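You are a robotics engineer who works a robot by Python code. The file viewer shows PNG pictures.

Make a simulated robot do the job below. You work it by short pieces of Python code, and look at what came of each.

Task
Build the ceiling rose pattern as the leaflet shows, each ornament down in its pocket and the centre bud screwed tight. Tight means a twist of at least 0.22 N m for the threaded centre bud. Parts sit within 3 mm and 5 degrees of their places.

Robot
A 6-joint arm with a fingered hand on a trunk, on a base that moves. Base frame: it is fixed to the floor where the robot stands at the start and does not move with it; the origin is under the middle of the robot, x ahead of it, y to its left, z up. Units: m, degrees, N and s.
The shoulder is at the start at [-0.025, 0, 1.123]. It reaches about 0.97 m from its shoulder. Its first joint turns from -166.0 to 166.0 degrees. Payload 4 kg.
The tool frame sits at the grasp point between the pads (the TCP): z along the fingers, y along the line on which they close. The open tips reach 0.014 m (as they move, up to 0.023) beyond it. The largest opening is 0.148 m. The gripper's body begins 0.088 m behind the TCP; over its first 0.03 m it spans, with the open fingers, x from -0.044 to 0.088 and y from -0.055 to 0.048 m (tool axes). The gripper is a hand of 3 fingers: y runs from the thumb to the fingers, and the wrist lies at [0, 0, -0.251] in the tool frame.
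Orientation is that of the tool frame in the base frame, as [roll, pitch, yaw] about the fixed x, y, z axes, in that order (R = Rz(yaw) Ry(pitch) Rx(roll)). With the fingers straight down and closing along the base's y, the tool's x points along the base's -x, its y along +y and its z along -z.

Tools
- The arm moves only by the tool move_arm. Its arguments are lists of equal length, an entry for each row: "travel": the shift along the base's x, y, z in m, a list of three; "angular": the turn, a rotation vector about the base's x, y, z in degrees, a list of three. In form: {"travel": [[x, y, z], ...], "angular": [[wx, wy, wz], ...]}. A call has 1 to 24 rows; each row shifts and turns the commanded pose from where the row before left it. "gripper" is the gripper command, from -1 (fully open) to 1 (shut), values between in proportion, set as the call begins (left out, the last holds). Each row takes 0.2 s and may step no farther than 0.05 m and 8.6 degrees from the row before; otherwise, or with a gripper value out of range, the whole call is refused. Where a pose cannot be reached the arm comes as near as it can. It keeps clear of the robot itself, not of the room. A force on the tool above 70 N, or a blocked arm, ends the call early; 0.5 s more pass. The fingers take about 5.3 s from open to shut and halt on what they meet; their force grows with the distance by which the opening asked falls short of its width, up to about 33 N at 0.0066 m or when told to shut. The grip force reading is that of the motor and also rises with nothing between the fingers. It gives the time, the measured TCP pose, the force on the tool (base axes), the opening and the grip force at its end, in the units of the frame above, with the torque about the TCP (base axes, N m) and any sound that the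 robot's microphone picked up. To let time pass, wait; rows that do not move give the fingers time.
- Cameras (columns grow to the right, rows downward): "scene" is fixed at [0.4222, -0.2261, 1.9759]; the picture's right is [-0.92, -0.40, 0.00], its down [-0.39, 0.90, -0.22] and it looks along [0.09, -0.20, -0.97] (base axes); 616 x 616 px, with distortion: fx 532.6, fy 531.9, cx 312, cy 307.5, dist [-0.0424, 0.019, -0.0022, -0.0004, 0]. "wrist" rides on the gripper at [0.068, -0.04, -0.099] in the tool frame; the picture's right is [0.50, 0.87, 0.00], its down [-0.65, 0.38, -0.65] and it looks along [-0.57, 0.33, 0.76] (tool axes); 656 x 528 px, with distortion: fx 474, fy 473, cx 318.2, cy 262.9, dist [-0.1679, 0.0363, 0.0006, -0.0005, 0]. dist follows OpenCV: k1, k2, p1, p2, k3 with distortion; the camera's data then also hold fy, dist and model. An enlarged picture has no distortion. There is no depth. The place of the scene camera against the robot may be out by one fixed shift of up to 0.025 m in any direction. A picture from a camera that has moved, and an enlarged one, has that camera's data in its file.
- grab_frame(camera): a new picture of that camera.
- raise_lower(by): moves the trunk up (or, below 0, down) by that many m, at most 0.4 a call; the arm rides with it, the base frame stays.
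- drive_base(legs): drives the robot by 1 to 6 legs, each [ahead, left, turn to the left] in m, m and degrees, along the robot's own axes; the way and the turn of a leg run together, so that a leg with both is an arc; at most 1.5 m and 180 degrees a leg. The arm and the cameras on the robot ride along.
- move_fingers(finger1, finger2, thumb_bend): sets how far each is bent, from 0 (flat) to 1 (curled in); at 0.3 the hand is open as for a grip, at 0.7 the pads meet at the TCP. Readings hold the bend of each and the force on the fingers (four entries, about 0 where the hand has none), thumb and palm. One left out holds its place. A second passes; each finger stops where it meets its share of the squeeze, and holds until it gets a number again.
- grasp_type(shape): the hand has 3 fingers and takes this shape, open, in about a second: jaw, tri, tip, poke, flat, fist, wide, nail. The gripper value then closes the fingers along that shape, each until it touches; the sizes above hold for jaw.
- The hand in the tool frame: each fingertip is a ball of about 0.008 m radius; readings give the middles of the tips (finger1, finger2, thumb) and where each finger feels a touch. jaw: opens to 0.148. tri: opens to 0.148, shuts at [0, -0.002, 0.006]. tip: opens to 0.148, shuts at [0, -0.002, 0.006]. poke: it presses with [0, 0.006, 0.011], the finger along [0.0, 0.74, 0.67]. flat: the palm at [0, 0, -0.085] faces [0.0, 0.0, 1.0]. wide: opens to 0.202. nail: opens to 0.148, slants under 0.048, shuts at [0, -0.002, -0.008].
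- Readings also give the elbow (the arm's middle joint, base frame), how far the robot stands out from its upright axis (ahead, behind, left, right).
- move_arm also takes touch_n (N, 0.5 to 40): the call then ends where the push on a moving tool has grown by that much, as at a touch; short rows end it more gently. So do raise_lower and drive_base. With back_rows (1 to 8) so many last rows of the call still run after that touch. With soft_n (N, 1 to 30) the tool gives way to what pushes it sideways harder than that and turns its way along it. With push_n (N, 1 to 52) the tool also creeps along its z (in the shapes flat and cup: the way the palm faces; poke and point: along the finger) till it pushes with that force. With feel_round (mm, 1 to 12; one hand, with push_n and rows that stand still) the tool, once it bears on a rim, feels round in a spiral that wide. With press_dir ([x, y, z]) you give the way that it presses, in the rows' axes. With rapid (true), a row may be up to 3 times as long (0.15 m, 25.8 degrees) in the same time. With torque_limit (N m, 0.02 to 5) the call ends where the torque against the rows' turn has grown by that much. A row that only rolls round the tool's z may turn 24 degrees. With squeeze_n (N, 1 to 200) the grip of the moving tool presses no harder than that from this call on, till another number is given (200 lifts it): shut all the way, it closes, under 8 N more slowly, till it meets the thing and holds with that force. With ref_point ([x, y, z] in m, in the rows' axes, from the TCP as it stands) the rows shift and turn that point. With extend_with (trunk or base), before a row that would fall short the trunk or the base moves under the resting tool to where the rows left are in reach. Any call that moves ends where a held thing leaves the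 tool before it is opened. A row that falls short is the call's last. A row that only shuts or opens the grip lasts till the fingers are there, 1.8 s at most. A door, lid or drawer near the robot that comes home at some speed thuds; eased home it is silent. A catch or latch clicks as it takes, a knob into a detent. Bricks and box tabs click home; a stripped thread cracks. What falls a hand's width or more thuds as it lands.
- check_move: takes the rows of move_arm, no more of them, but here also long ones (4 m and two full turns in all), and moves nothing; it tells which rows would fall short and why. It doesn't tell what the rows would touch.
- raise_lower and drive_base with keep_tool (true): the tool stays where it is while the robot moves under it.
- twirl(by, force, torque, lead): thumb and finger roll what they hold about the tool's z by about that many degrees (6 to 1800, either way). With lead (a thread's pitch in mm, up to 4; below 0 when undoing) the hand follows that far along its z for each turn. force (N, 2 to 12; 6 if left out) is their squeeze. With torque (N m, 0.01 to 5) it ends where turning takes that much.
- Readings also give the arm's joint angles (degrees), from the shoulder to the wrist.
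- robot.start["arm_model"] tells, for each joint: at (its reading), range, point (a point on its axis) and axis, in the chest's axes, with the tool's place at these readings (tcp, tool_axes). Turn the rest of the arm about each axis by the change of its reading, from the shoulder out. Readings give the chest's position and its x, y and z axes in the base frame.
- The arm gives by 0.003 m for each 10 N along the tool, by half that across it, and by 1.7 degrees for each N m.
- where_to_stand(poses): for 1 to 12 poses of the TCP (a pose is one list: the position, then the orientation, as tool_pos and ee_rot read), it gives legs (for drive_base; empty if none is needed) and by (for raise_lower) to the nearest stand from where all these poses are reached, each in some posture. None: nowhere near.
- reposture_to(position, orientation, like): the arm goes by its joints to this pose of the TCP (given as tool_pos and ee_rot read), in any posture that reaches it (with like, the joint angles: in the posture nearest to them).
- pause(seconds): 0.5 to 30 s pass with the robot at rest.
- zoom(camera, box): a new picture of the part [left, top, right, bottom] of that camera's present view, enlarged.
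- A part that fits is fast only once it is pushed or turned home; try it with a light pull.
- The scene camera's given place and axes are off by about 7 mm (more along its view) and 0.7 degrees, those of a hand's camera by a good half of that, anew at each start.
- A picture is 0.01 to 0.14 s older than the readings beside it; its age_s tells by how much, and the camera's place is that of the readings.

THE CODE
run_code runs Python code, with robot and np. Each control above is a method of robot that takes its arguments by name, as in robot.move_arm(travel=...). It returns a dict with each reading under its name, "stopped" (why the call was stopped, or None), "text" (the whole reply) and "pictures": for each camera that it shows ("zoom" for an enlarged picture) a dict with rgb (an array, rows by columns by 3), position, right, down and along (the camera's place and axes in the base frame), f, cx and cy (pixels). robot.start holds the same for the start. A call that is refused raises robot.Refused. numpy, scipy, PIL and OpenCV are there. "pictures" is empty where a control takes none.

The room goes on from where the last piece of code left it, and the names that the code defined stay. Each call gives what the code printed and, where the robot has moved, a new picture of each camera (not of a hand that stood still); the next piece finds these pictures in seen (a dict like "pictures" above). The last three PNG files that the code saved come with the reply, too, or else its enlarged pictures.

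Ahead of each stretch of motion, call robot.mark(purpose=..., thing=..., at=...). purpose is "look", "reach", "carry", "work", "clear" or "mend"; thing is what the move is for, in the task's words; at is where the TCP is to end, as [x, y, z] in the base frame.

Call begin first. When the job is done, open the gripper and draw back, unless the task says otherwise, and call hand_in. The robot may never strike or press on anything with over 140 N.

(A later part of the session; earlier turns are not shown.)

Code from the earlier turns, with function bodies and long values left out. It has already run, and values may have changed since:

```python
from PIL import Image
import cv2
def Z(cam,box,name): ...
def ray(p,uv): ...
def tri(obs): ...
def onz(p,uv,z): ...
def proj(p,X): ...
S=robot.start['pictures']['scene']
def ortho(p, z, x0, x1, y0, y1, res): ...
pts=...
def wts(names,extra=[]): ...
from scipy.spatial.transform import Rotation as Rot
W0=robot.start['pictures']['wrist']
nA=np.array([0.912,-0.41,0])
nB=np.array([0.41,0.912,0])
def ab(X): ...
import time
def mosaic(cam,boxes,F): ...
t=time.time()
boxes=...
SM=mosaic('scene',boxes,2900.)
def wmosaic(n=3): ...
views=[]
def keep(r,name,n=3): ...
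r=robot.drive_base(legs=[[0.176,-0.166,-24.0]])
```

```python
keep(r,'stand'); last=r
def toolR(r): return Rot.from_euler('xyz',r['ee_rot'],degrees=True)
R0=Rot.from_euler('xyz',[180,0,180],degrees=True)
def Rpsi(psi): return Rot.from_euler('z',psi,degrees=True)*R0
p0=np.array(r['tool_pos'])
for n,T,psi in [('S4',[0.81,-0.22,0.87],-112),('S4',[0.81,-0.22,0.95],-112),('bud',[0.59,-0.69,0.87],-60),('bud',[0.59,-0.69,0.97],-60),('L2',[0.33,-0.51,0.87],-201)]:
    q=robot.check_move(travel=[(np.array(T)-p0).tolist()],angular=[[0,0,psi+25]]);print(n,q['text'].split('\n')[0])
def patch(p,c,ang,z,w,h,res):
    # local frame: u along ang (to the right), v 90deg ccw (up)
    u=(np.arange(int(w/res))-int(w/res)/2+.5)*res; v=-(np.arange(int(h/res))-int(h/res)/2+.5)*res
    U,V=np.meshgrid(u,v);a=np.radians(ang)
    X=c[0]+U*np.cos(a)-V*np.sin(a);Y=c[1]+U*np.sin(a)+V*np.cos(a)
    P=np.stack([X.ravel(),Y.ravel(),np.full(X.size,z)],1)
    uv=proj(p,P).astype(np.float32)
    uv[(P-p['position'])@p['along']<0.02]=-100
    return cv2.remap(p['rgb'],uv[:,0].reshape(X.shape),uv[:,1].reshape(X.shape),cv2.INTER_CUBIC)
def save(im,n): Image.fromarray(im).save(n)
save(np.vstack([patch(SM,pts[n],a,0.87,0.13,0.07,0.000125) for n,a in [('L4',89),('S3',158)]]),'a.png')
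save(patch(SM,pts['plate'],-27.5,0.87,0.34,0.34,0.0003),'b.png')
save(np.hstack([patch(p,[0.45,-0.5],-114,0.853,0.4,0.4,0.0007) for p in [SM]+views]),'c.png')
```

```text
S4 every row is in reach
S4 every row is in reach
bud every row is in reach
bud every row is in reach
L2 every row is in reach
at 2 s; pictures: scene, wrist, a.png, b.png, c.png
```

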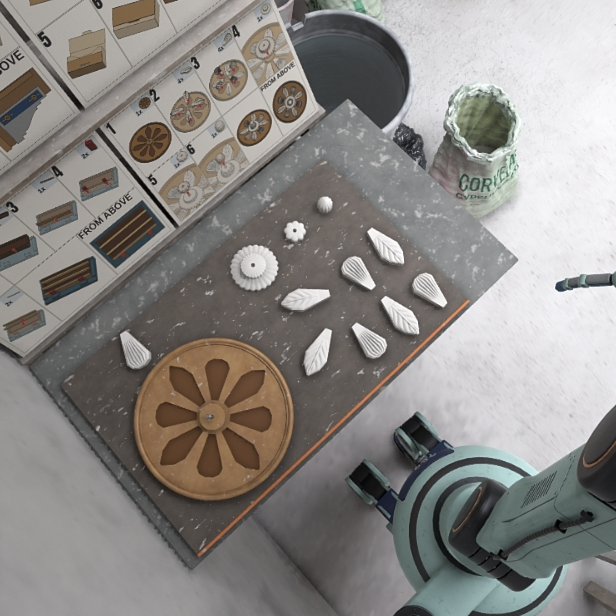

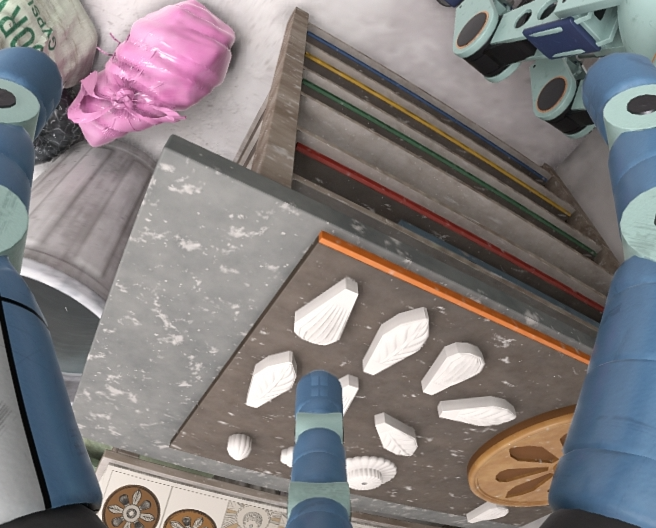

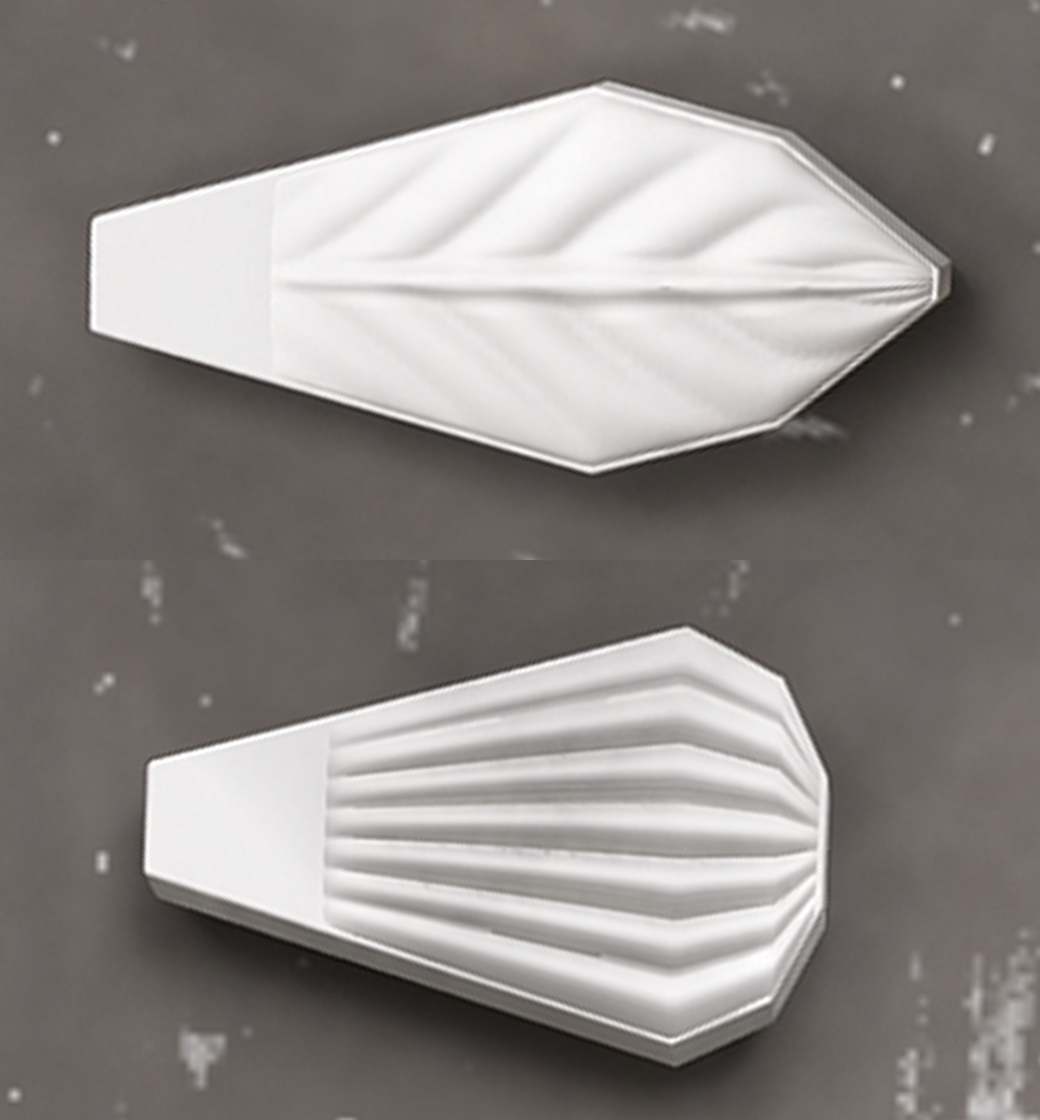

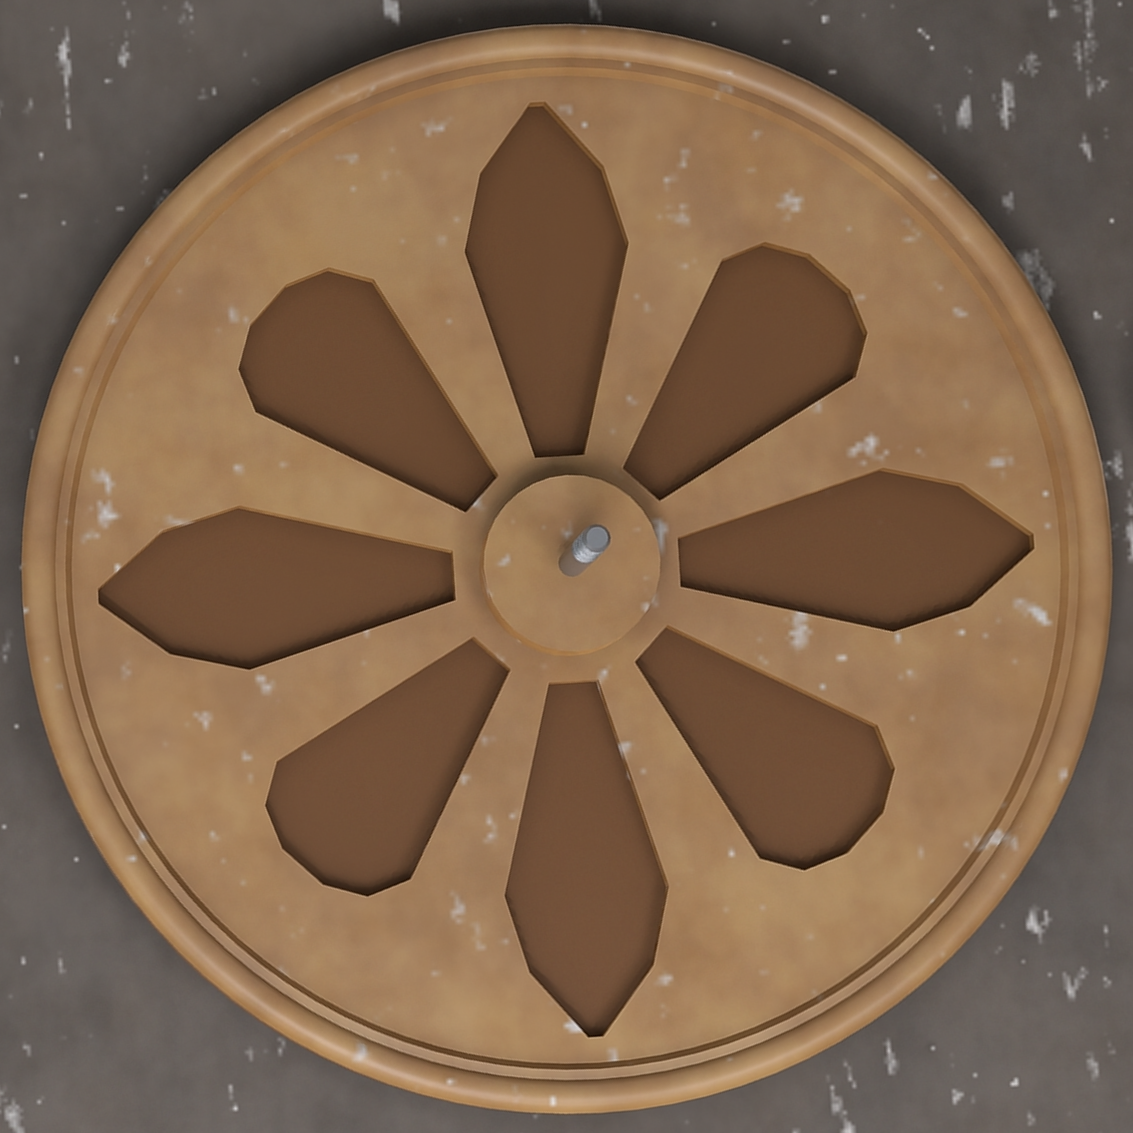

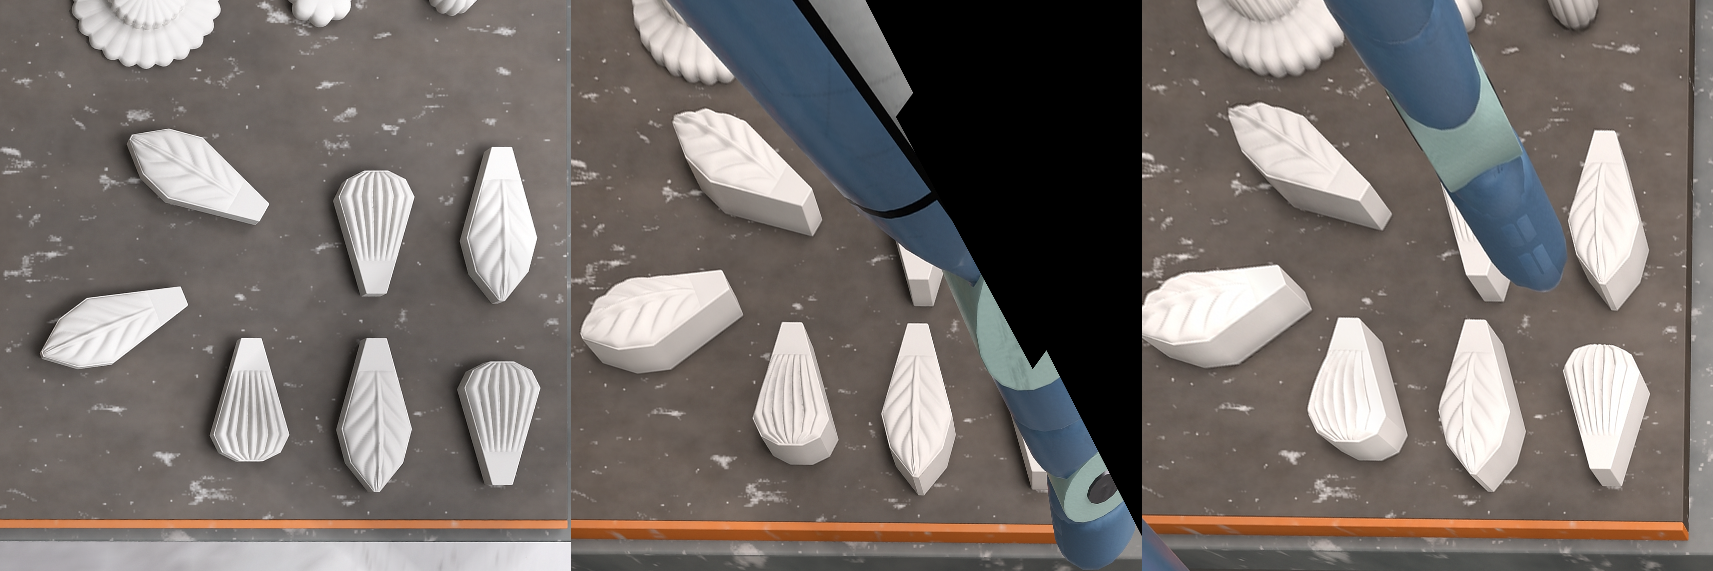

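```python
from scipy.optimize import least_squares
from scipy import ndimage as ndi
def camR(p): 
    return Rot.from_matrix(np.stack([p['right'],p['down'],p['along']],1))
def withpose(p,Rm,t):
    q=dict(p);M=Rm.as_matrix();q.update(position=np.array(t),right=M[:,0],down=M[:,1],along=M[:,2]);return q
for v in views:
    Rt=toolR(v); print(Rt.inv().apply(v['position']-v['tool_pos']),(Rt.inv()*camR(v)).as_matrix().T.ravel())
cal=dict(s=np.zeros(6),w=np.zeros(6),zm=0.853,zp=0.868)
cal['s'][:2]=[0.009,-0.009]
def scam(p,c=None):
    c=cal['s'] if c is None else c
    return withpose(p,Rot.from_rotvec(c[3:])*camR(p),p['position']+c[:3])
def wcam(p,c=None,e=None):
    c=cal['w'] if c is None else c
    Rm=camR(p); t=p['position']+Rm.apply(c[:3]); Rm=Rm*Rot.from_rotvec(c[3:])
    e=p.get('e') if e is None else e
    if e is not None:
        E=Rot.from_rotvec(e[3:]); t=p['tool_pos']+e[:3]+E.apply(t-p['tool_pos']); Rm=E*Rm
    return withpose(p,Rm,t)
def onzv(p,uv,z):
    uv=np.atleast_2d(uv)
    d=((uv[:,0]-p['cx'])/p['f'])[:,None]*p['right']+((uv[:,1]-p['cy'])/p['f'])[:,None]*p['down']+p['along']
    return p['position']+d*((z-p['position'][2])/d[:,2])[:,None]
# features in the scene mosaic: mat and plate speckles
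g=cv2.cvtColor(SM['rgb'],cv2.COLOR_RGB2GRAY)
mask=np.zeros(g.shape,np.uint8)
cv2.fillPoly(mask,[(np.array([[560,35],[865,332],[288,880],[10,535],[10,500]])*2.5).astype(np.int32)],255)
white=cv2.morphologyEx((g>175).astype(np.uint8),cv2.MORPH_OPEN,np.ones((9,9)))
n,lab,st,_=cv2.connectedComponentsWithStats(white)
big=np.isin(lab,[i for i in range(1,n) if st[i,4]>900]).astype(np.uint8)
mask[cv2.dilate(big,np.ones((75,75)))>0]=0
cv2.circle(mask,(int(321*2.5),int(593*2.5)),int(192*2.5),0,-1)
fm=cv2.goodFeaturesToTrack(cv2.GaussianBlur(g,(0,0),1.2),900,0.01,14,mask=mask,blockSize=9)[:,0]
pm=np.zeros(g.shape,np.uint8);cv2.circle(pm,(int(321*2.5),int(592*2.5)),int(152*2.5),255,-1);cv2.circle(pm,(int(320*2.5),int(587*2.5)),int(42*2.5),0,-1)
pm[cv2.dilate((g<95).astype(np.uint8),np.ones((25,25)))>0]=0
fp=cv2.goodFeaturesToTrack(cv2.GaussianBlur(SM['rgb'][...,2],(0,0),1.2),120,0.02,14,mask=pm,blockSize=9)[:,0]
FE=np.vstack([fm,fp]).astype(float);FK=np.r_[np.zeros(len(fm)),np.ones(len(fp))].astype(int);print(len(fm),len(fp))
def hp(im): 
    a=im[...,2].astype(np.float32); return cv2.GaussianBlur(a,(0,0),1.0)-cv2.GaussianBlur(a,(0,0),10)
def match(v,search=0.008,tw=0.016,thr=0.8,kinds=(0,1)):
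    sc=scam(SM);wc=wcam(v);res=0.00033;out=[]
    zs=np.where(FK==0,cal['zm'],cal['zp']);X=onzv(sc,FE,zs);uv=proj(wc,X);H,Wd=v['rgb'].shape[:2]
    for i in range(len(FE)):
        if FK[i] not in kinds: continue
        if not(20<uv[i,0]<Wd-20 and 20<uv[i,1]<H-20) or (X[i]-wc['position'])@wc['along']<0.03: continue
        d=X[i]-wc['position']
        if -d[2]/np.linalg.norm(d)<0.4: continue
        t_=tw if FK[i]==0 else 0.009
        A=hp(patch(sc,X[i],0,zs[i],t_+2*search,t_+2*search,res));B=hp(patch(wc,X[i],0,zs[i],t_+2*search,t_+2*search,res))
        k=int(search/res);C=cv2.matchTemplate(B,A[k:-k,k:-k],cv2.TM_CCOEFF_NORMED)
        j,l=np.unravel_index(np.argmax(C),C.shape)
        if C[j,l]<thr or j in(0,C.shape[0]-1) or l in(0,C.shape[1]-1): continue
        dj=.5*(C[j-1,l]-C[j+1,l])/(C[j-1,l]-2*C[j,l]+C[j+1,l]);dl=.5*(C[j,l-1]-C[j,l+1])/(C[j,l-1]-2*C[j,l]+C[j,l+1])
        Y=X[i]+[(l+dl-k)*res,-(j+dj-k)*res,0]
        out.append([i,*proj(wc,Y)[0]])
    v['m']=np.array(out).reshape(-1,3);return len(out)
def BA(vs,sp=0.0003,sr=0.06,verbose=True):
    vs=[v for v in vs if len(v['m'])>=6]
    x0=np.r_[cal['s'],cal['w'],cal['zm'],cal['zp'],np.concatenate([v.get('e',np.zeros(6)) for v in vs])]
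    def f(x,det=False):
        sc=scam(SM,x[:6]);R=[];D=[]
        for k,v in enumerate(vs):
            e=x[14+6*k:20+6*k];i=v['m'][:,0].astype(int);z=np.where(FK[i]==0,x[12],x[13])
            d=(onzv(sc,FE[i],z)-onzv(wcam(v,x[6:12],e),v['m'][:,1:],z))[:,:2]/0.00015
            D.append(np.median(np.linalg.norm(d,axis=1))*0.15)
            n=np.linalg.norm(d,axis=1,keepdims=True)+1e-9
            R+=[(d/n*np.sqrt(2*np.log1p(n**2/2))).ravel(),e[:3]/sp,e[3:]/np.radians(sr)]
        if det: return D
        R+=[x[:3]/0.015,x[3:6]/np.radians(0.6),x[6:9]/0.003,x[9:12]/np.radians(0.35),[(x[13]-x[12]-0.016)/0.02]]
        return np.concatenate(R)
    o=least_squares(f,x0,x_scale=0.001,max_nfev=80);x=o.x
    cal.update(s=x[:6],w=x[6:12],zm=x[12],zp=x[13])
    for k,v in enumerate(vs): v['e']=x[14+6*k:20+6*k]
    sd=np.sqrt(np.diag(np.linalg.inv(o.jac.T@o.jac)))
    if verbose:
        print('s',x[:3]*1e3,np.degrees(x[3:6]),'sd',sd[:3]*1e3);print('w',x[6:9]*1e3,np.degrees(x[9:12]),'sd',sd[6:9]*1e3,np.degrees(sd[9:12]));print('z',x[12:14],sd[12:14])
        for v,d in zip(vs,f(x,True)): print(v['name'],len(v['m']),'med %.3f'%d,np.round(v['e'][:3]*1e3,2),np.round(np.degrees(v['e'][3:]),3))
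print([match(v,0.012,0.024,0.75,(0,)) for v in views]);BA(views)
print([match(v,0.004,kinds=(0,)) for v in views]);BA(views)
```

```text
[ 0.0688 -0.0385 -0.0997] [ 0.501   0.8654  0.0002 -0.6537  0.3786 -0.6552 -0.5672  0.3281  0.7554]
[ 0.0685 -0.0385 -0.0991] [ 0.4999  0.8661 -0.0027 -0.6558  0.3765 -0.6543 -0.5657  0.3289  0.7562]
454 69
[21, 0]
s [ 7.8139  4.3673 -8.6387] [ 0.1649 -0.1153 -0.2904] sd [10.3593  9.1008 13.5496]
w [ 0.0209 -0.0567 -0.5246] [-0.2054 -0.2486 -0.3457] sd [2.9621 2.9955 2.9615] [0.1078 0.2203 0.233 ]
z [0.8498 0.8658] [0.0073 0.0213]
start 21 med 0.115 [-0. -0.  0.] [-0.008 -0.011  0.003]
[201, 174]
s [ -7.138   -3.899  -15.7942] [ 0.5787 -0.734  -0.3157] sd [5.2021 3.5759 5.79  ]
w [-0.6565  0.272  -1.2991] [-0.2401 -0.1388 -0.3883] sd [2.1778 2.5652 2.7845] [0.0424 0.163  0.1853]
z [0.8533 0.8693] [0.0038 0.0204]
start 201 med 0.049 [ 0.02 -0.02  0.1 ] [ 0.016 -0.006 -0.005]
stand 174 med 0.065 [-0.02  0.02 -0.09] [-0.022  0.005  0.012]
at 2 s; pictures: none, as the robot has not moved
```

```python
def psi_of(Rt,near):
    a=np.degrees(np.arctan2(*(Rt*R0.inv()).as_matrix()[[1,0],0])); return a+360*np.round((near-a)/360)
cmd=dict(p=np.array(last['tool_pos']),R=toolR(last),psi=-24.9)
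reads=[]
def brief(r):
    print('stop:',r['stopped'],'| t',r['clock'],'pos',r['tool_pos'],'rot',r['ee_rot'],'F',r['wrist_force'],'T',r['torque'],'w',r['gripper_width'],'gf',r['gripper_force'],'ff',r['finger forces'],'\n tips',r['fingertips'],'bend',r['bend'],'J',r['joint angles'])
    known=set(robot.start.keys())
    for k in r:
        if k not in known: print('  ',k,r[k])
def note(r):
    global last
    last=r
    if r['pictures'] and 'wrist' in r['pictures']:
        w=r['pictures']['wrist'];Rt=toolR(r)
        reads.append((Rt.inv().apply(w['position']-np.array(r['tool_pos'])),Rt.inv()*camR(w)))
    return r
def rows_for(way,vmax=0.04,wmax=8.0,ease=True):
    # way: list of (pos,psi); corners rounded; returns travel, angular
    P=np.array([np.r_[cmd['p'],cmd['psi']]]+[np.r_[p,s] for p,s in way],float)
    sc=np.array([1/vmax]*3+[1/wmax])
    def cost(D): return np.maximum(np.linalg.norm(D[:,:3],axis=1)/vmax,np.abs(D[:,3])/wmax)
    s=np.r_[0,np.cumsum(cost(np.diff(P,axis=0))+1e-9)];L=s[-1]
    n=max(1,int(np.ceil(L+(1.0 if ease and L>1 else 0))))
    w=np.ones(n)
    if ease and n>2: w[0]=w[-1]=0.5
    t=np.r_[0,np.cumsum(w)]/w.sum()*L
    def at(t): return np.stack([np.interp(t,s,P[:,k]) for k in range(4)],1)
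    h=np.minimum(np.minimum(t,L-t),0.6)
    Q=(at(t-h)+at(t)+at(t+h))/3
    return np.diff(Q,axis=0)
def go(way,vmax=0.04,wmax=8.0,still=0,tilt=None,quiet=False,**kw):
    D=rows_for(way,vmax,wmax)
    tr=D[:,:3].tolist();an=[[0,0,float(d)] for d in D[:,3]]
    if tilt is not None: an[-1][0]+=float(tilt[0]);an[-1][1]+=float(tilt[1])
    tr+=[[0,0,0]]*still;an+=[[0,0,0]]*still
    for i in range(0,len(tr),24):
        r=note(robot.move_arm(travel=tr[i:i+24],angular=an[i:i+24],**kw))
        if r['stopped']: break
    if r['stopped']:
        cmd['p']=np.array(r['tool_pos']);cmd['psi']=psi_of(toolR(r),way[-1][1])
    else:
        cmd['p']=np.array(way[-1][0],float);cmd['psi']=way[-1][1]
    if not quiet: brief(r)
    return r
pts={n:onz(scam(S),uv,cal['zm']+0.018) for n,uv in dict(plate=(213,417),ros=(254,266),fl=(294,231),bud=(325,204),L1=(385,246),L2=(400,316),L3=(305,299),L4=(318,352),S1=(357,272),S2=(429,289),S3=(369,341),S4=(135,350)).items()}
print(pts['L1'])
T=np.array([pts['L1'][0],pts['L1'][1]+0.008,0.95])
robot.mark(purpose='reach',thing='leaf ornament 1',at=[float(T[0]),float(T[1]),0.875])
r=go([([0.30,-0.635,1.01],-24),(T,-24)],gripper=-0.05)
v=keep(r,'L1hi');print(match(v,0.008,kinds=(0,)));BA(views)
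save(cv2.resize(v['rgb'],None,fx=.55,fy=.55,interpolation=cv2.INTER_AREA),'a.png')
```

```text
[ 0.4348 -0.6339  0.8713]
stop: None | t 5.0 pos [0.4342, -0.6269, 0.9503] rot [179.8, -0.3, 156.0] F [0.2, 0.0, 0.0] T [-0.01, 0.0, -0.01] w 0.0773 gf 0.0 ff [0.0, 0.0, 0.0, 0.0, 0.0, 0.1] 
 tips [[0.0397, 0.0229, 0.0058], [-0.0398, 0.0239, 0.0056], [-0.0005, -0.0472, 0.0059]] bend [0.49, 0.49, 0.49] J [29.2, 30.7, 0.0, 93.2, 4.9, 49.8, -123.1]
   joints allow a turn about the tool's z of [290.0, -50.0]
96
s [ -4.9444  -3.208  -13.5785] [ 0.5684 -0.7454 -0.3284] sd [1.3982 1.3079 3.0829]
w [-1.4217  0.9928 -0.707 ] [-0.2438 -0.1075 -0.4007] sd [0.984  2.0608 2.3121] [0.0349 0.0529 0.0574]
z [0.8521 0.8681] [0.003  0.0202]
start 201 med 0.049 [ 0.03  0.01 -0.07] [-0.001 -0.011 -0.049]
stand 174 med 0.065 [-0.1  -0.01 -0.21] [-0.039  0.01  -0.032]
L1hi 96 med 0.049 [ 0.07 -0.01  0.29] [ 0.036 -0.006  0.088]
at 5 s; pictures: scene, wrist, a.png
```

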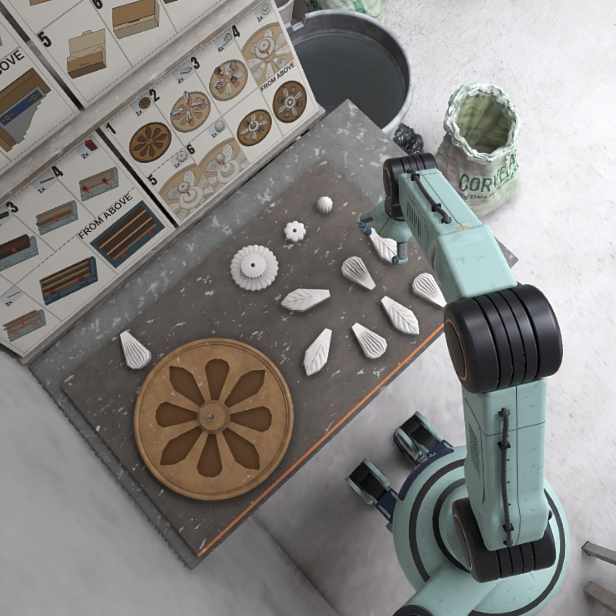

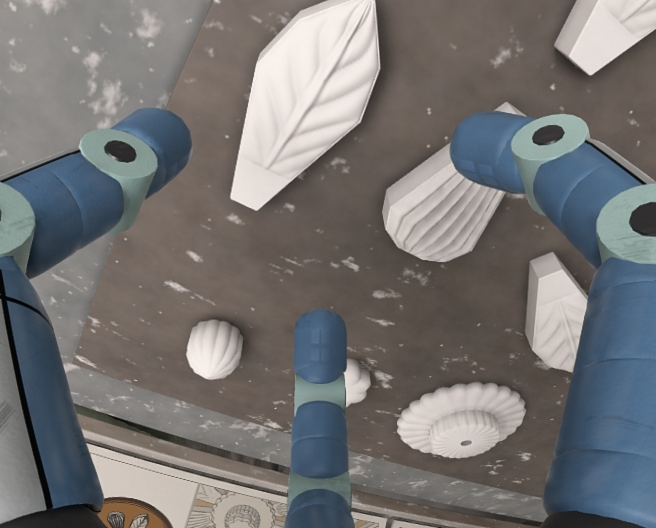

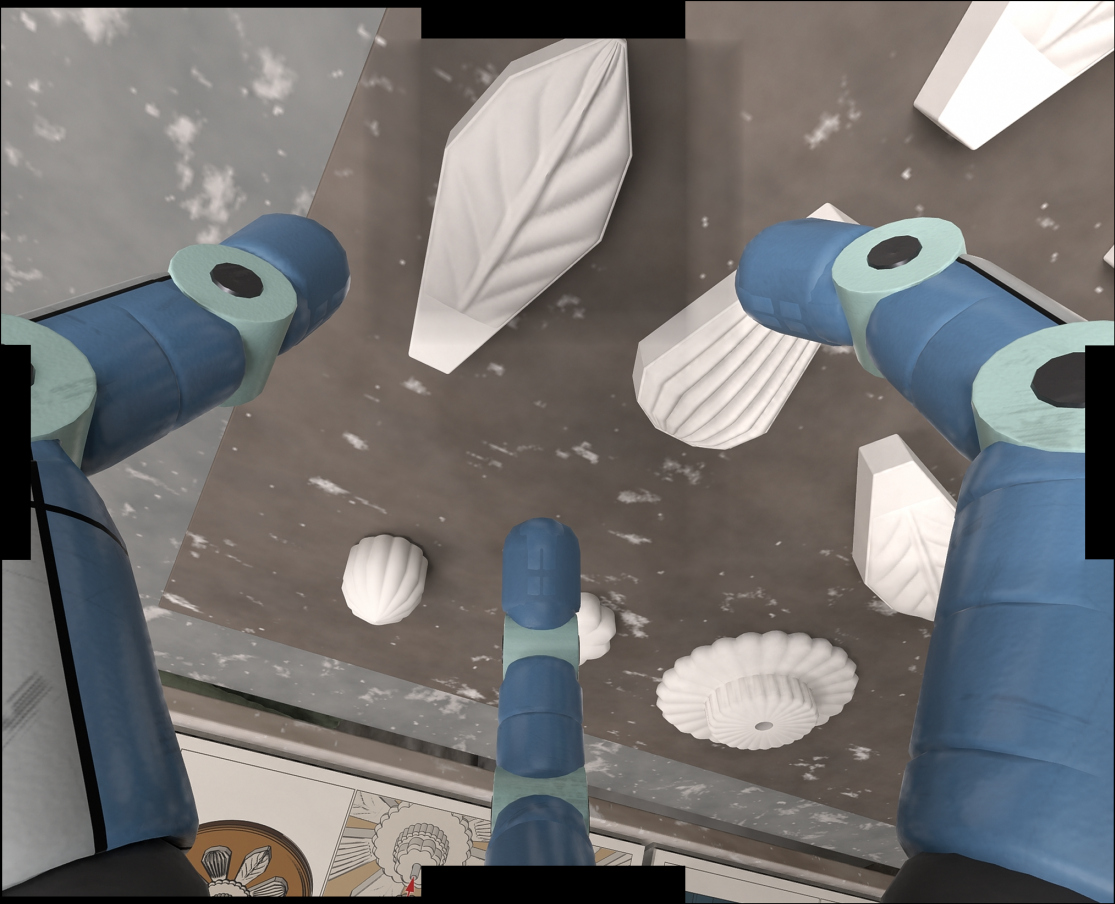

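```python
def poly(half): 
    h=np.array(half,float)*1e-3; return np.vstack([h*[1,-1],h[::-1]])   # ccw
HALF=dict(L=np.array([[0,7.1],[62.5,24.1],[85.3,18],[104.8,2.1]]),S=np.array([[0,7.1],[65.8,25.5],[77.8,19.8],[84,8]]))
UC=dict(L=0.056,S=0.05)
def R2(a): a=np.radians(a);return np.array([[np.cos(a),-np.sin(a)],[np.sin(a),np.cos(a)]])
def edge_search(cam,P,Tn,Nout,rng,sign,chan=None,ming=6):
    # P 3D pts, Tn tangents, Nout outward 3D hint; rng in m; returns found uv, normals, ok
    im=cam['g'] if chan is None else cam[chan]
    uv=proj(cam,P);t=proj(cam,P+Tn*1e-3)-uv;t/=np.linalg.norm(t,axis=1,keepdims=True)
    n=np.stack([t[:,1],-t[:,0]],1);o=proj(cam,P+Nout*1e-3)-uv;n*=np.sign((n*o).sum(1))[:,None]
    ppm=cam['f']/((P-cam['position'])@cam['along'])
    K=int(max(3,np.median(ppm)*rng));s=np.arange(-K-4,K+4.01,0.5)
    prof=0
    for d in(-1.5,0,1.5):
        Q=uv[:,None]+s[None,:,None]*n[:,None]+d*t[:,None]
        prof=prof+ndi.map_coordinates(im,[Q[...,1],Q[...,0]],order=1,cval=0)/3
    gr=ndi.gaussian_filter1d(prof,2,axis=1,order=1)*2
    gr=np.abs(gr) if sign==0 else gr*sign
    gr[:,:7]=0;gr[:,-7:]=0
    j=gr.argmax(1).clip(1,len(s)-2);i=np.arange(len(j));a,b,c=gr[i,j-1],gr[i,j],gr[i,j+1]
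    ok=(b>ming)&(a>0)&(c>0)&(prof.min(1)>1)&(ppm>0)
    ss=s[j]+0.5*0.5*(a-c)/np.minimum(a-2*b+c,-1e-6)
    return uv+ss[:,None]*n,n,ok,ppm
def prep(v):
    if 'g' not in v:
        v['g']=v['rgb'][...,2].astype(np.float32);v['r']=v['rgb'][...,0].astype(np.float32)
        a=v['rgb'].astype(int);f=((a[...,2]-a[...,0]>14)|(a[...,1]-a[...,0]>9)).astype(np.uint8)
        v['fing']=cv2.dilate(cv2.morphologyEx(f,cv2.MORPH_OPEN,np.ones((5,5))),np.ones((15,15)))
    return v
def notfing(cam,uv):
    H,Wd=cam['fing'].shape;return cam['fing'][uv[:,1].astype(int).clip(0,H-1),uv[:,0].astype(int).clip(0,Wd-1)]==0
def part_pts(kind,half,h,pose,E,fr,top):
    # pose: x,y,zbottom,yaw,(tiltx,tilty rad) of point UC
    Pl=poly(half)-[UC[kind],0];A=Pl[E];B=Pl[(E+1)%len(Pl)];q=A+(B-A)*fr[:,None];t=(B-A)/np.linalg.norm(B-A,axis=1,keepdims=True)
    Rm=Rot.from_rotvec([pose[4],pose[5],0])*Rot.from_euler('z',pose[3],degrees=True)
    z0=np.zeros(len(E))
    return Rm.apply(np.c_[q,top*h])+pose[:3],Rm.apply(np.c_[t,z0]),Rm.apply(np.c_[t[:,1],-t[:,0],z0])
def samples(Pl,step=0.0012):
    E=[];fr=[]
    for e in range(len(Pl)):
        L=np.linalg.norm(Pl[(e+1)%len(Pl)]-Pl[e]);f=np.arange(0.001,L-0.001,step)/L;E+=[e]*len(f);fr+=list(f)
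    return np.array(E),np.array(fr)
def part_obs(cam,kind,half,h,pose,rng):
    E,fr=samples(poly(half));P,Tn,N=part_pts(kind,half,h,pose,E,fr,np.ones(len(E)))
    d=cam['position']-P;d/=np.linalg.norm(d,axis=1,keepdims=True);c=(N*d).sum(1)
    top=(c<0).astype(float);P,Tn,N=part_pts(kind,half,h,pose,E,fr,top)
    uv,n,ok,ppm=edge_search(cam,P,Tn,N,rng,-1,ming=8)
    Pl=poly(half);u=(Pl[E]+(Pl[(E+1)%8]-Pl[E])*fr[:,None])[:,0]
    ok&=notfing(cam,uv)&notfing(cam,proj(cam,P))&~((top>0)&(c/d[:,2]<-1.0)&(u>0.018))&~((top==0)&(c*h<1.3*rng))
    return E[ok],fr[ok],top[ok],uv[ok],n[ok],ppm[ok]
for v in views+[SM]: prep(v)
ang0=dict(L1=156,L2=156,L3=35,L4=88,S1=-24,S2=-24,S3=156,S4=156)
poses={n:np.array([*pts[n][:2],cal['zm'],ang0[n],0,0]) for n in ang0};Hh=dict(L=0.018,S=0.018)
def fit_parts(kind,cams,rngs,shape=True):
    names=[n for n in poses if n[0]==kind]
    for rng in rngs:
        obs=[(k,c,part_obs(c,kind,HALF[kind],Hh[kind],poses[n],rng)) for k,n in enumerate(names) for c in cams]
        x0=np.r_[np.concatenate([poses[n][[0,1,3]] for n in names]),HALF[kind].ravel()[1:],Hh[kind]]
        def un(x): return [np.array([x[3*k],x[3*k+1],cal['zm'],x[3*k+2],0,0]) for k in range(len(names))],np.r_[0,x[-8:-1]].reshape(4,2),x[-1]
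        def f(x):
            ps,half,h=un(x);R=[]
            for k,c,(E,fr,top,uv,n,ppm) in obs:
                if len(E): R.append(((proj(c,part_pts(kind,half,h,ps[k],E,fr,top)[0])-uv)*n).sum(1)/ppm*1e3)
            R.append((x[-8:]-x0[-8:])*np.r_[[1]*7,1e3]*(0.01 if shape else 1000))
            return np.concatenate(R)
        o=least_squares(f,x0,loss='cauchy',f_scale=max(0.12,rng*250),x_scale='jac');ps,HALF[kind],Hh[kind]=un(o.x)
        for n,p in zip(names,ps): poses[n]=p
    print(kind,len(o.fun),'med',np.median(np.abs(o.fun)),HALF[kind].ravel(),Hh[kind])
for k in 'LS':
    fit_parts(k,[scam(SM)],[0.005,0.003,0.002],False)
    fit_parts(k,[scam(SM)]+[wcam(v) for v in views],[0.003,0.002,0.001,0.0007])
for n in poses: print(n,poses[n][:4])
def draw_part(im,cam,kind,pose,col=(255,0,0)):
    E=np.arange(8)
    for top in(0,1):
        uv=proj(cam,part_pts(kind,HALF[kind],Hh[kind],pose,E,np.zeros(8),np.full(8,top))[0])
        cv2.polylines(im,[np.round(uv*16).astype(np.int32)],True,col if top else (0,200,0),1,cv2.LINE_AA,4)
im=views[2]['rgb'].copy()
for n in poses: draw_part(im,wcam(views[2]),n[0],poses[n])
save(im[0:900,650:1700],'a.png')
im=views[0]['rgb'].copy()
for n in poses: draw_part(im,wcam(views[0]),n[0],poses[n])
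save(im[600:1600,150:1300],'b.png')
```

```text
L 429 med 0.1650236843270814 [  0.    7.1  62.5  24.1  85.3  18.  104.8   2.1] 0.01799999457486052
L 2167 med 0.07889023732386899 [  0.       6.8718  61.775   23.8464  84.8548  17.79   104.4901   1.9956] 0.01580592681225715
S 490 med 0.2232699921045012 [ 0.   7.1 65.8 25.5 77.8 19.8 84.   8. ] 0.017999981781470456
S 1391 med 0.07914450929417279 [ 0.      6.922  65.6956 25.8629 77.6687 19.9219 83.5197  8.1944] 0.015744120583737507
L1 [  0.4312  -0.6345   0.8521 155.5701]
L2 [  0.3479  -0.5033   0.8521 155.4904]
L3 [ 0.5538 -0.4595  0.8521 36.0195]
L4 [ 0.4813 -0.3635  0.8521 87.9122]
S1 [  0.4723  -0.5597   0.8521 -24.3988]
S2 [  0.3188  -0.5835   0.8521 -24.3887]
S3 [  0.3885  -0.4284   0.8521 155.554 ]
S4 [  0.8315  -0.222    0.8521 156.2172]
at 5 s; pictures: a.png, b.png
```

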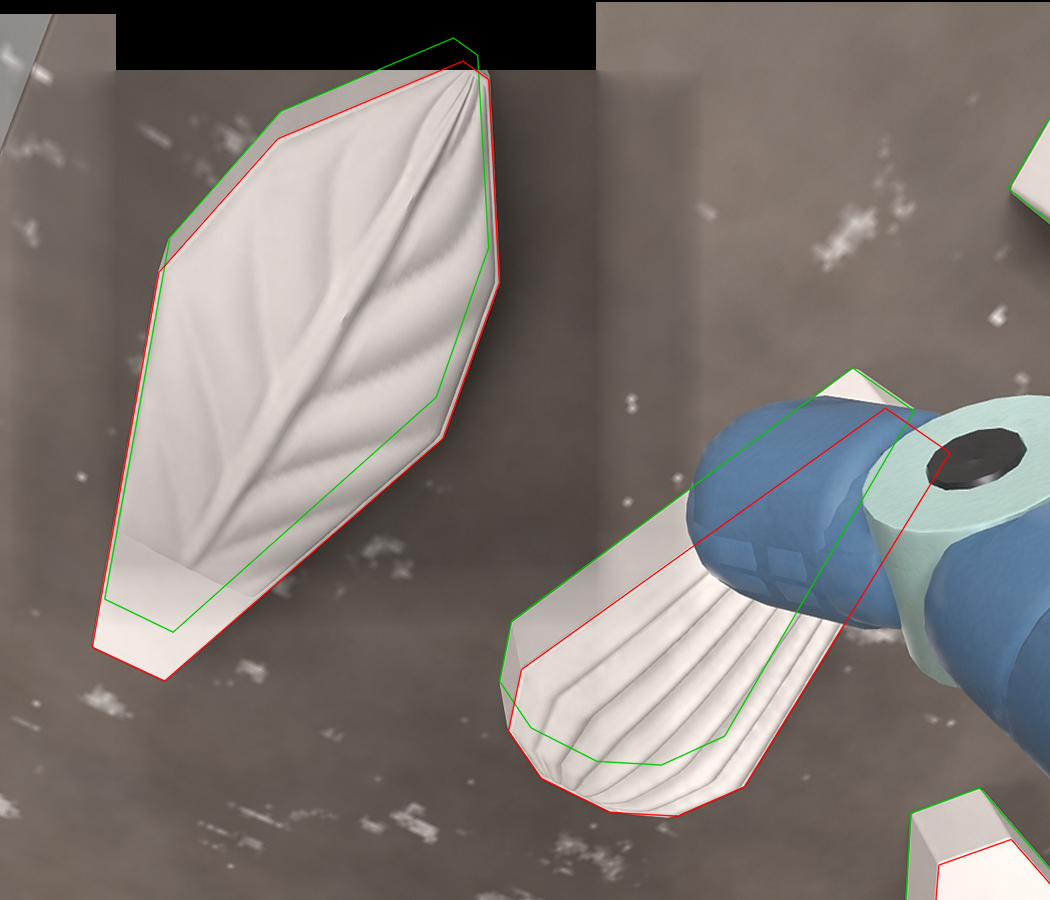

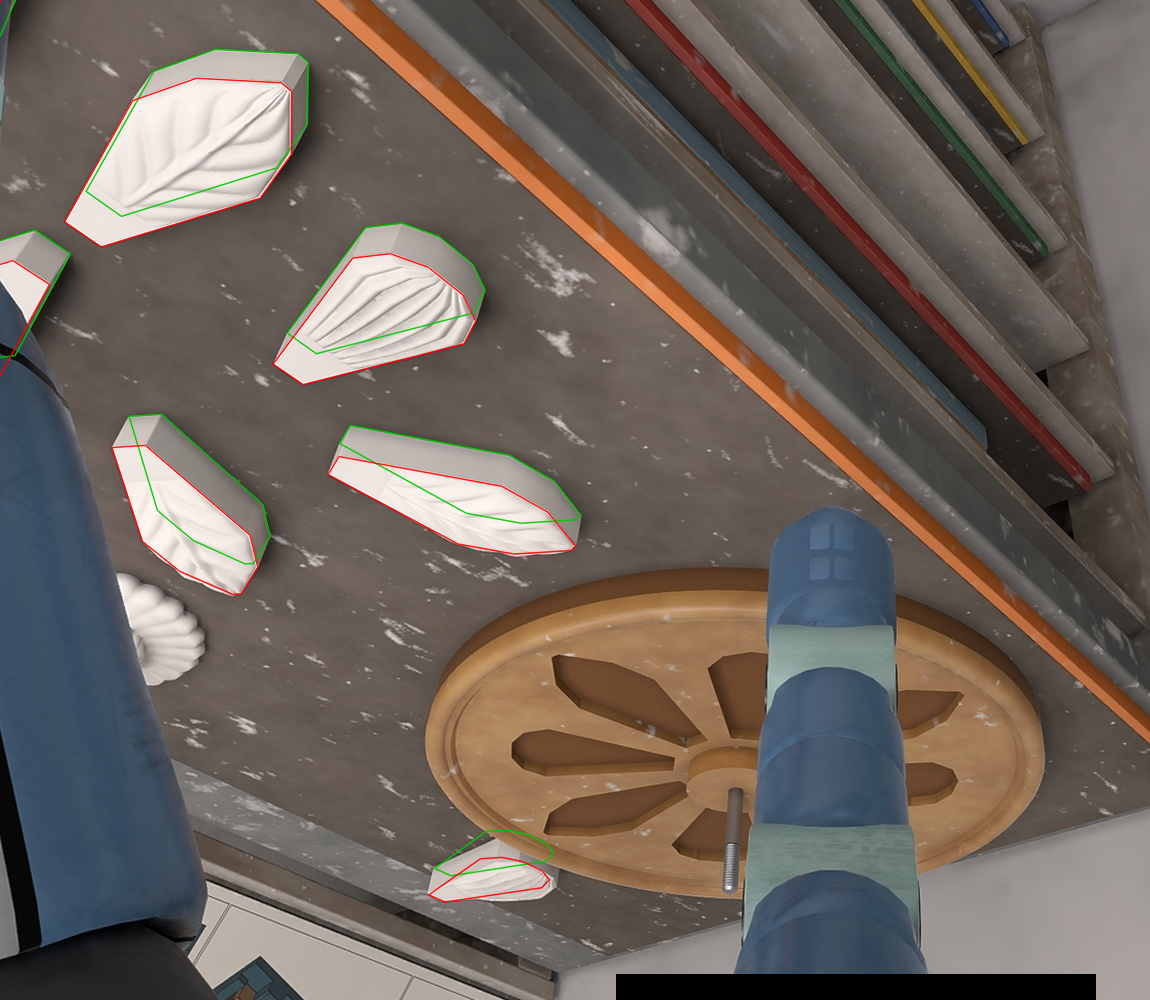

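```python
# plate params: x,y,yaw,ztop,depth,r0L,r0S,clearL,clearS
PL=np.array([*onz(scam(SM),proj(SM,[0.617,-0.1675,0.87])[0],0.868)[:2],-24.4,0.868,0.007,0.034,0.034,0.0004,0.0004])
def pocket_pose(k,pl=None):
    pl=PL if pl is None else pl
    kind='LS'[k%2];a=pl[2]+45*k;d=R2(a)[:,0]
    return kind,np.array([*(pl[:2]+d*(pl[5+k%2]+UC[kind])),pl[3]-pl[4],a,0,0])
def pocket_pts(k,pl,E,fr,top):
    kind,pose=pocket_pose(k,pl);P,Tn,N=part_pts(kind,HALF[kind],pl[4],pose,E,fr,top)
    return P+N*pl[7+k%2],Tn,N
def pocket_obs(cam,k,pl,rng):
    kind='LS'[k%2];E,fr=samples(poly(HALF[kind]));P,Tn,N=pocket_pts(k,pl,E,fr,np.ones(len(E)))
    d=cam['position']-P;d/=np.linalg.norm(d,axis=1,keepdims=True);c=(N*d).sum(1)
    top=(c>0).astype(float);P,Tn,N=pocket_pts(k,pl,E,fr,top)
    uv,n,ok,ppm=edge_search(cam,P,Tn,N,rng,1,'r',ming=3)
    H,Wd=cam['g'].shape
    def px(q): return cam['rgb'][q[:,1].astype(int).clip(0,H-1),q[:,0].astype(int).clip(0,Wd-1)].astype(float)
    for s in(-5,5):
        a=px(uv+s*n);ok&=a[:,2]<0.75*a[:,0]
    ok&=notfing(cam,uv)&~((top==0)&(-c*pl[4]*ppm<4))
    return E[ok],fr[ok],top[ok],uv[ok],n[ok],ppm[ok]
def fit_plate(cams,rngs,ks=range(8),free=range(9),pl=None,quiet=False):
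    pl=(PL if pl is None else pl).copy();free=list(free)
    for rng in rngs:
        obs=[(k,c,pocket_obs(c,k,pl,rng)) for k in ks for c in cams]
        def f(x):
            q=pl.copy();q[free]=x
            return np.concatenate([((proj(c,pocket_pts(k,q,E,fr,top)[0])-uv)*n).sum(1)/ppm*1e3 for k,c,(E,fr,top,uv,n,ppm) in obs if len(E)]+[(x-pl[free])*1])
        o=least_squares(f,pl[free],loss='cauchy',f_scale=max(0.12,rng*250),x_scale='jac');pl[free]=o.x
    if not quiet: print('plate',len(o.fun),'med %.3f'%np.median(np.abs(o.fun)),pl[:4],pl[4:]*1e3)
    return pl
PL=fit_plate([scam(SM)],[0.003,0.002,0.001],free=[0,1,2])
PL=fit_plate([scam(SM),wcam(views[0]),wcam(views[1])],[0.004,0.003,0.002],free=[0,1,2,3,4])
PL=fit_plate([scam(SM),wcam(views[0]),wcam(views[1])],[0.002,0.001,0.001])
def draw_pockets(im,cam,ks=range(8),pl=None):
    pl=PL if pl is None else pl
    for k in ks:
        E=np.repeat(np.arange(8),2);fr=np.tile([0.,1.],8)
        for top in(0,1):
            uv=proj(cam,pocket_pts(k,pl,E,fr,np.full(16,top))[0])
            if np.abs(uv).max()<2e4: cv2.polylines(im,[np.round(uv*16).astype(np.int32)],True,(0,255,255) if top else (255,255,0),1,cv2.LINE_AA,4)
im=views[0]['rgb'].copy();draw_pockets(im,wcam(views[0]));save(cv2.resize(im[1150:1520,560:1210],None,fx=2,fy=2,interpolation=cv2.INTER_CUBIC),'a.png')
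w=wcam(views[0])
for nm,uv in [('rod base',(150+736,600+791)),('thread start',(150+732,600+845)),('rod top',(150+730,600+889))]:
    zs=np.arange(0.85,1.0,0.0001);d=np.linalg.norm(proj(w,np.c_[np.tile(PL[:2],(len(zs),1)),zs])-uv,axis=1);print(nm,zs[d.argmin()],d.min())
```

```text
plate 701 med 0.106 [  0.6247  -0.1621 -24.3913   0.868 ] [ 7.  34.  34.   0.4  0.4]
plate 1678 med 0.076 [  0.6245  -0.1622 -24.3914   0.8691] [ 4.6387 34.     34.      0.4     0.4   ]
plate 1714 med 0.021 [  0.6247  -0.1621 -24.3889   0.8692] [ 4.8691 34.2562 34.2604  0.6063  0.5904]
rod base 0.8808999999999966 0.5250054714119996
thread start 0.9083999999999935 0.18811795040828158
rod top 0.9294999999999912 0.5327122498804957
at 5 s; pictures: a.png
```

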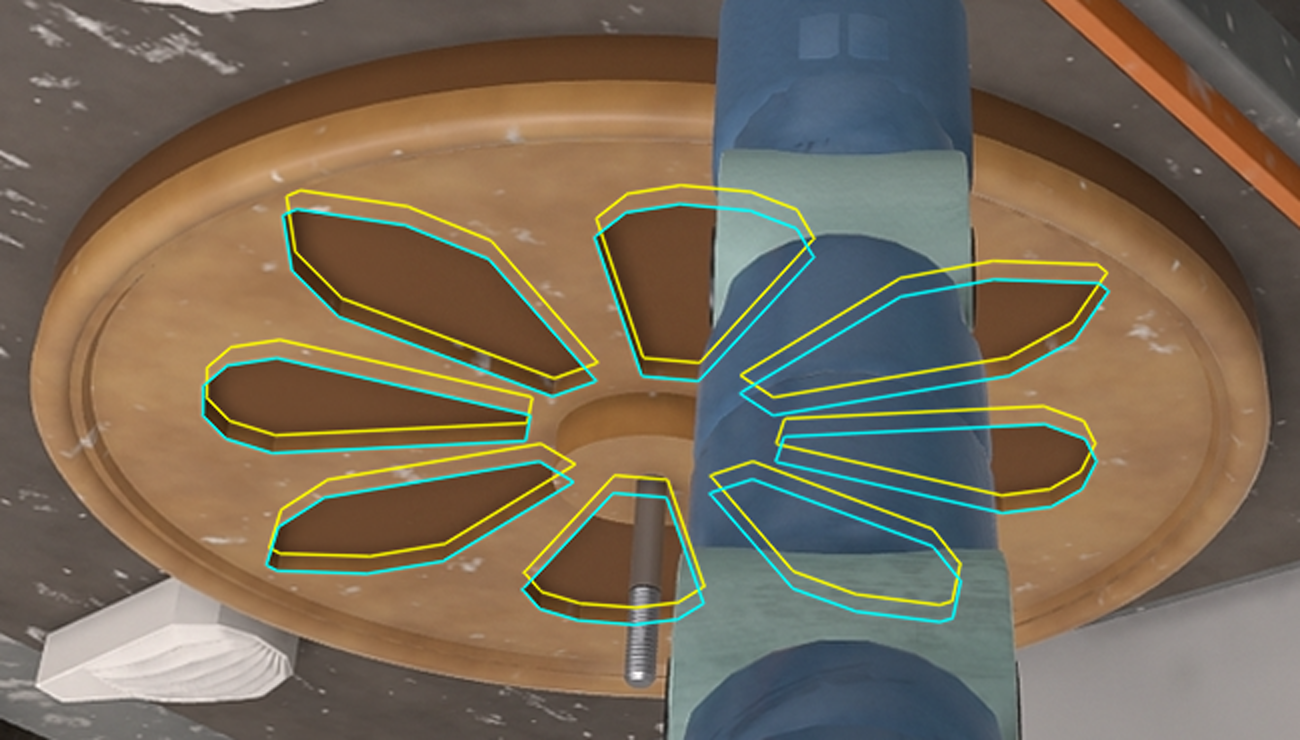

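```python
for i in range(3):
    q=robot.grab_frame(camera='wrist'); print(q.get('tool_pos'),q['pictures']['wrist']['position'],q['pictures']['wrist']['right'])
for v in views[:2]:
    Rt=toolR(v);reads.append((Rt.inv().apply(v['position']-v['tool_pos']),Rt.inv()*camR(v)))
for a,b in reads: print(a,b.as_euler('xyz',degrees=True))
def mount():
    return np.mean([a for a,b in reads],0),Rot.concatenate([b for a,b in reads]).mean()
def tool_of(v):
    # tool pose implied by the (corrected) camera pose
    a,b=mount();c=wcam(v,np.zeros(6));Rt=camR(c)*b.inv();return c['position']-Rt.apply(a),Rt
def draw_tips(im,v,rad=0.008):
    tp,Rt=tool_of(v);c=wcam(v)
    for t in v['tips']:
        X=tp+Rt.apply(t);d=X-c['position'];d/=np.linalg.norm(d);a=np.cross(d,[0,1,0.1]);a/=np.linalg.norm(a);b=np.cross(d,a)
        th=np.linspace(0,2*np.pi,60)[:,None];uv=proj(c,X+rad*(np.cos(th)*a+np.sin(th)*b))
        cv2.polylines(im,[np.round(uv*16).astype(np.int32)],True,(255,255,0),1,cv2.LINE_AA,4)
im=views[2]['rgb'].copy();draw_tips(im,views[2]);save(im[330:1200,350:1650],'a.png')
im=views[1]['rgb'].copy();draw_tips(im,views[1]);save(cv2.resize(im[100:1400],None,fx=.7,fy=.7,interpolation=cv2.INTER_AREA),'b.png')
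```

```text
None [ 0.3561 -0.6348  1.0493] [-0.1031  0.9947  0.005 ]
None [ 0.3561 -0.6348  1.0493] [-0.1031  0.9947  0.005 ]
None [ 0.3561 -0.6348  1.0493] [-0.1031  0.9947  0.005 ]
[ 0.0688 -0.0385 -0.0997] [-40.9377  -0.0131  59.9335]
[ 0.0685 -0.0385 -0.0991] [-40.8691   0.1549  60.0056]
at 5 s; pictures: a.png, b.png
```

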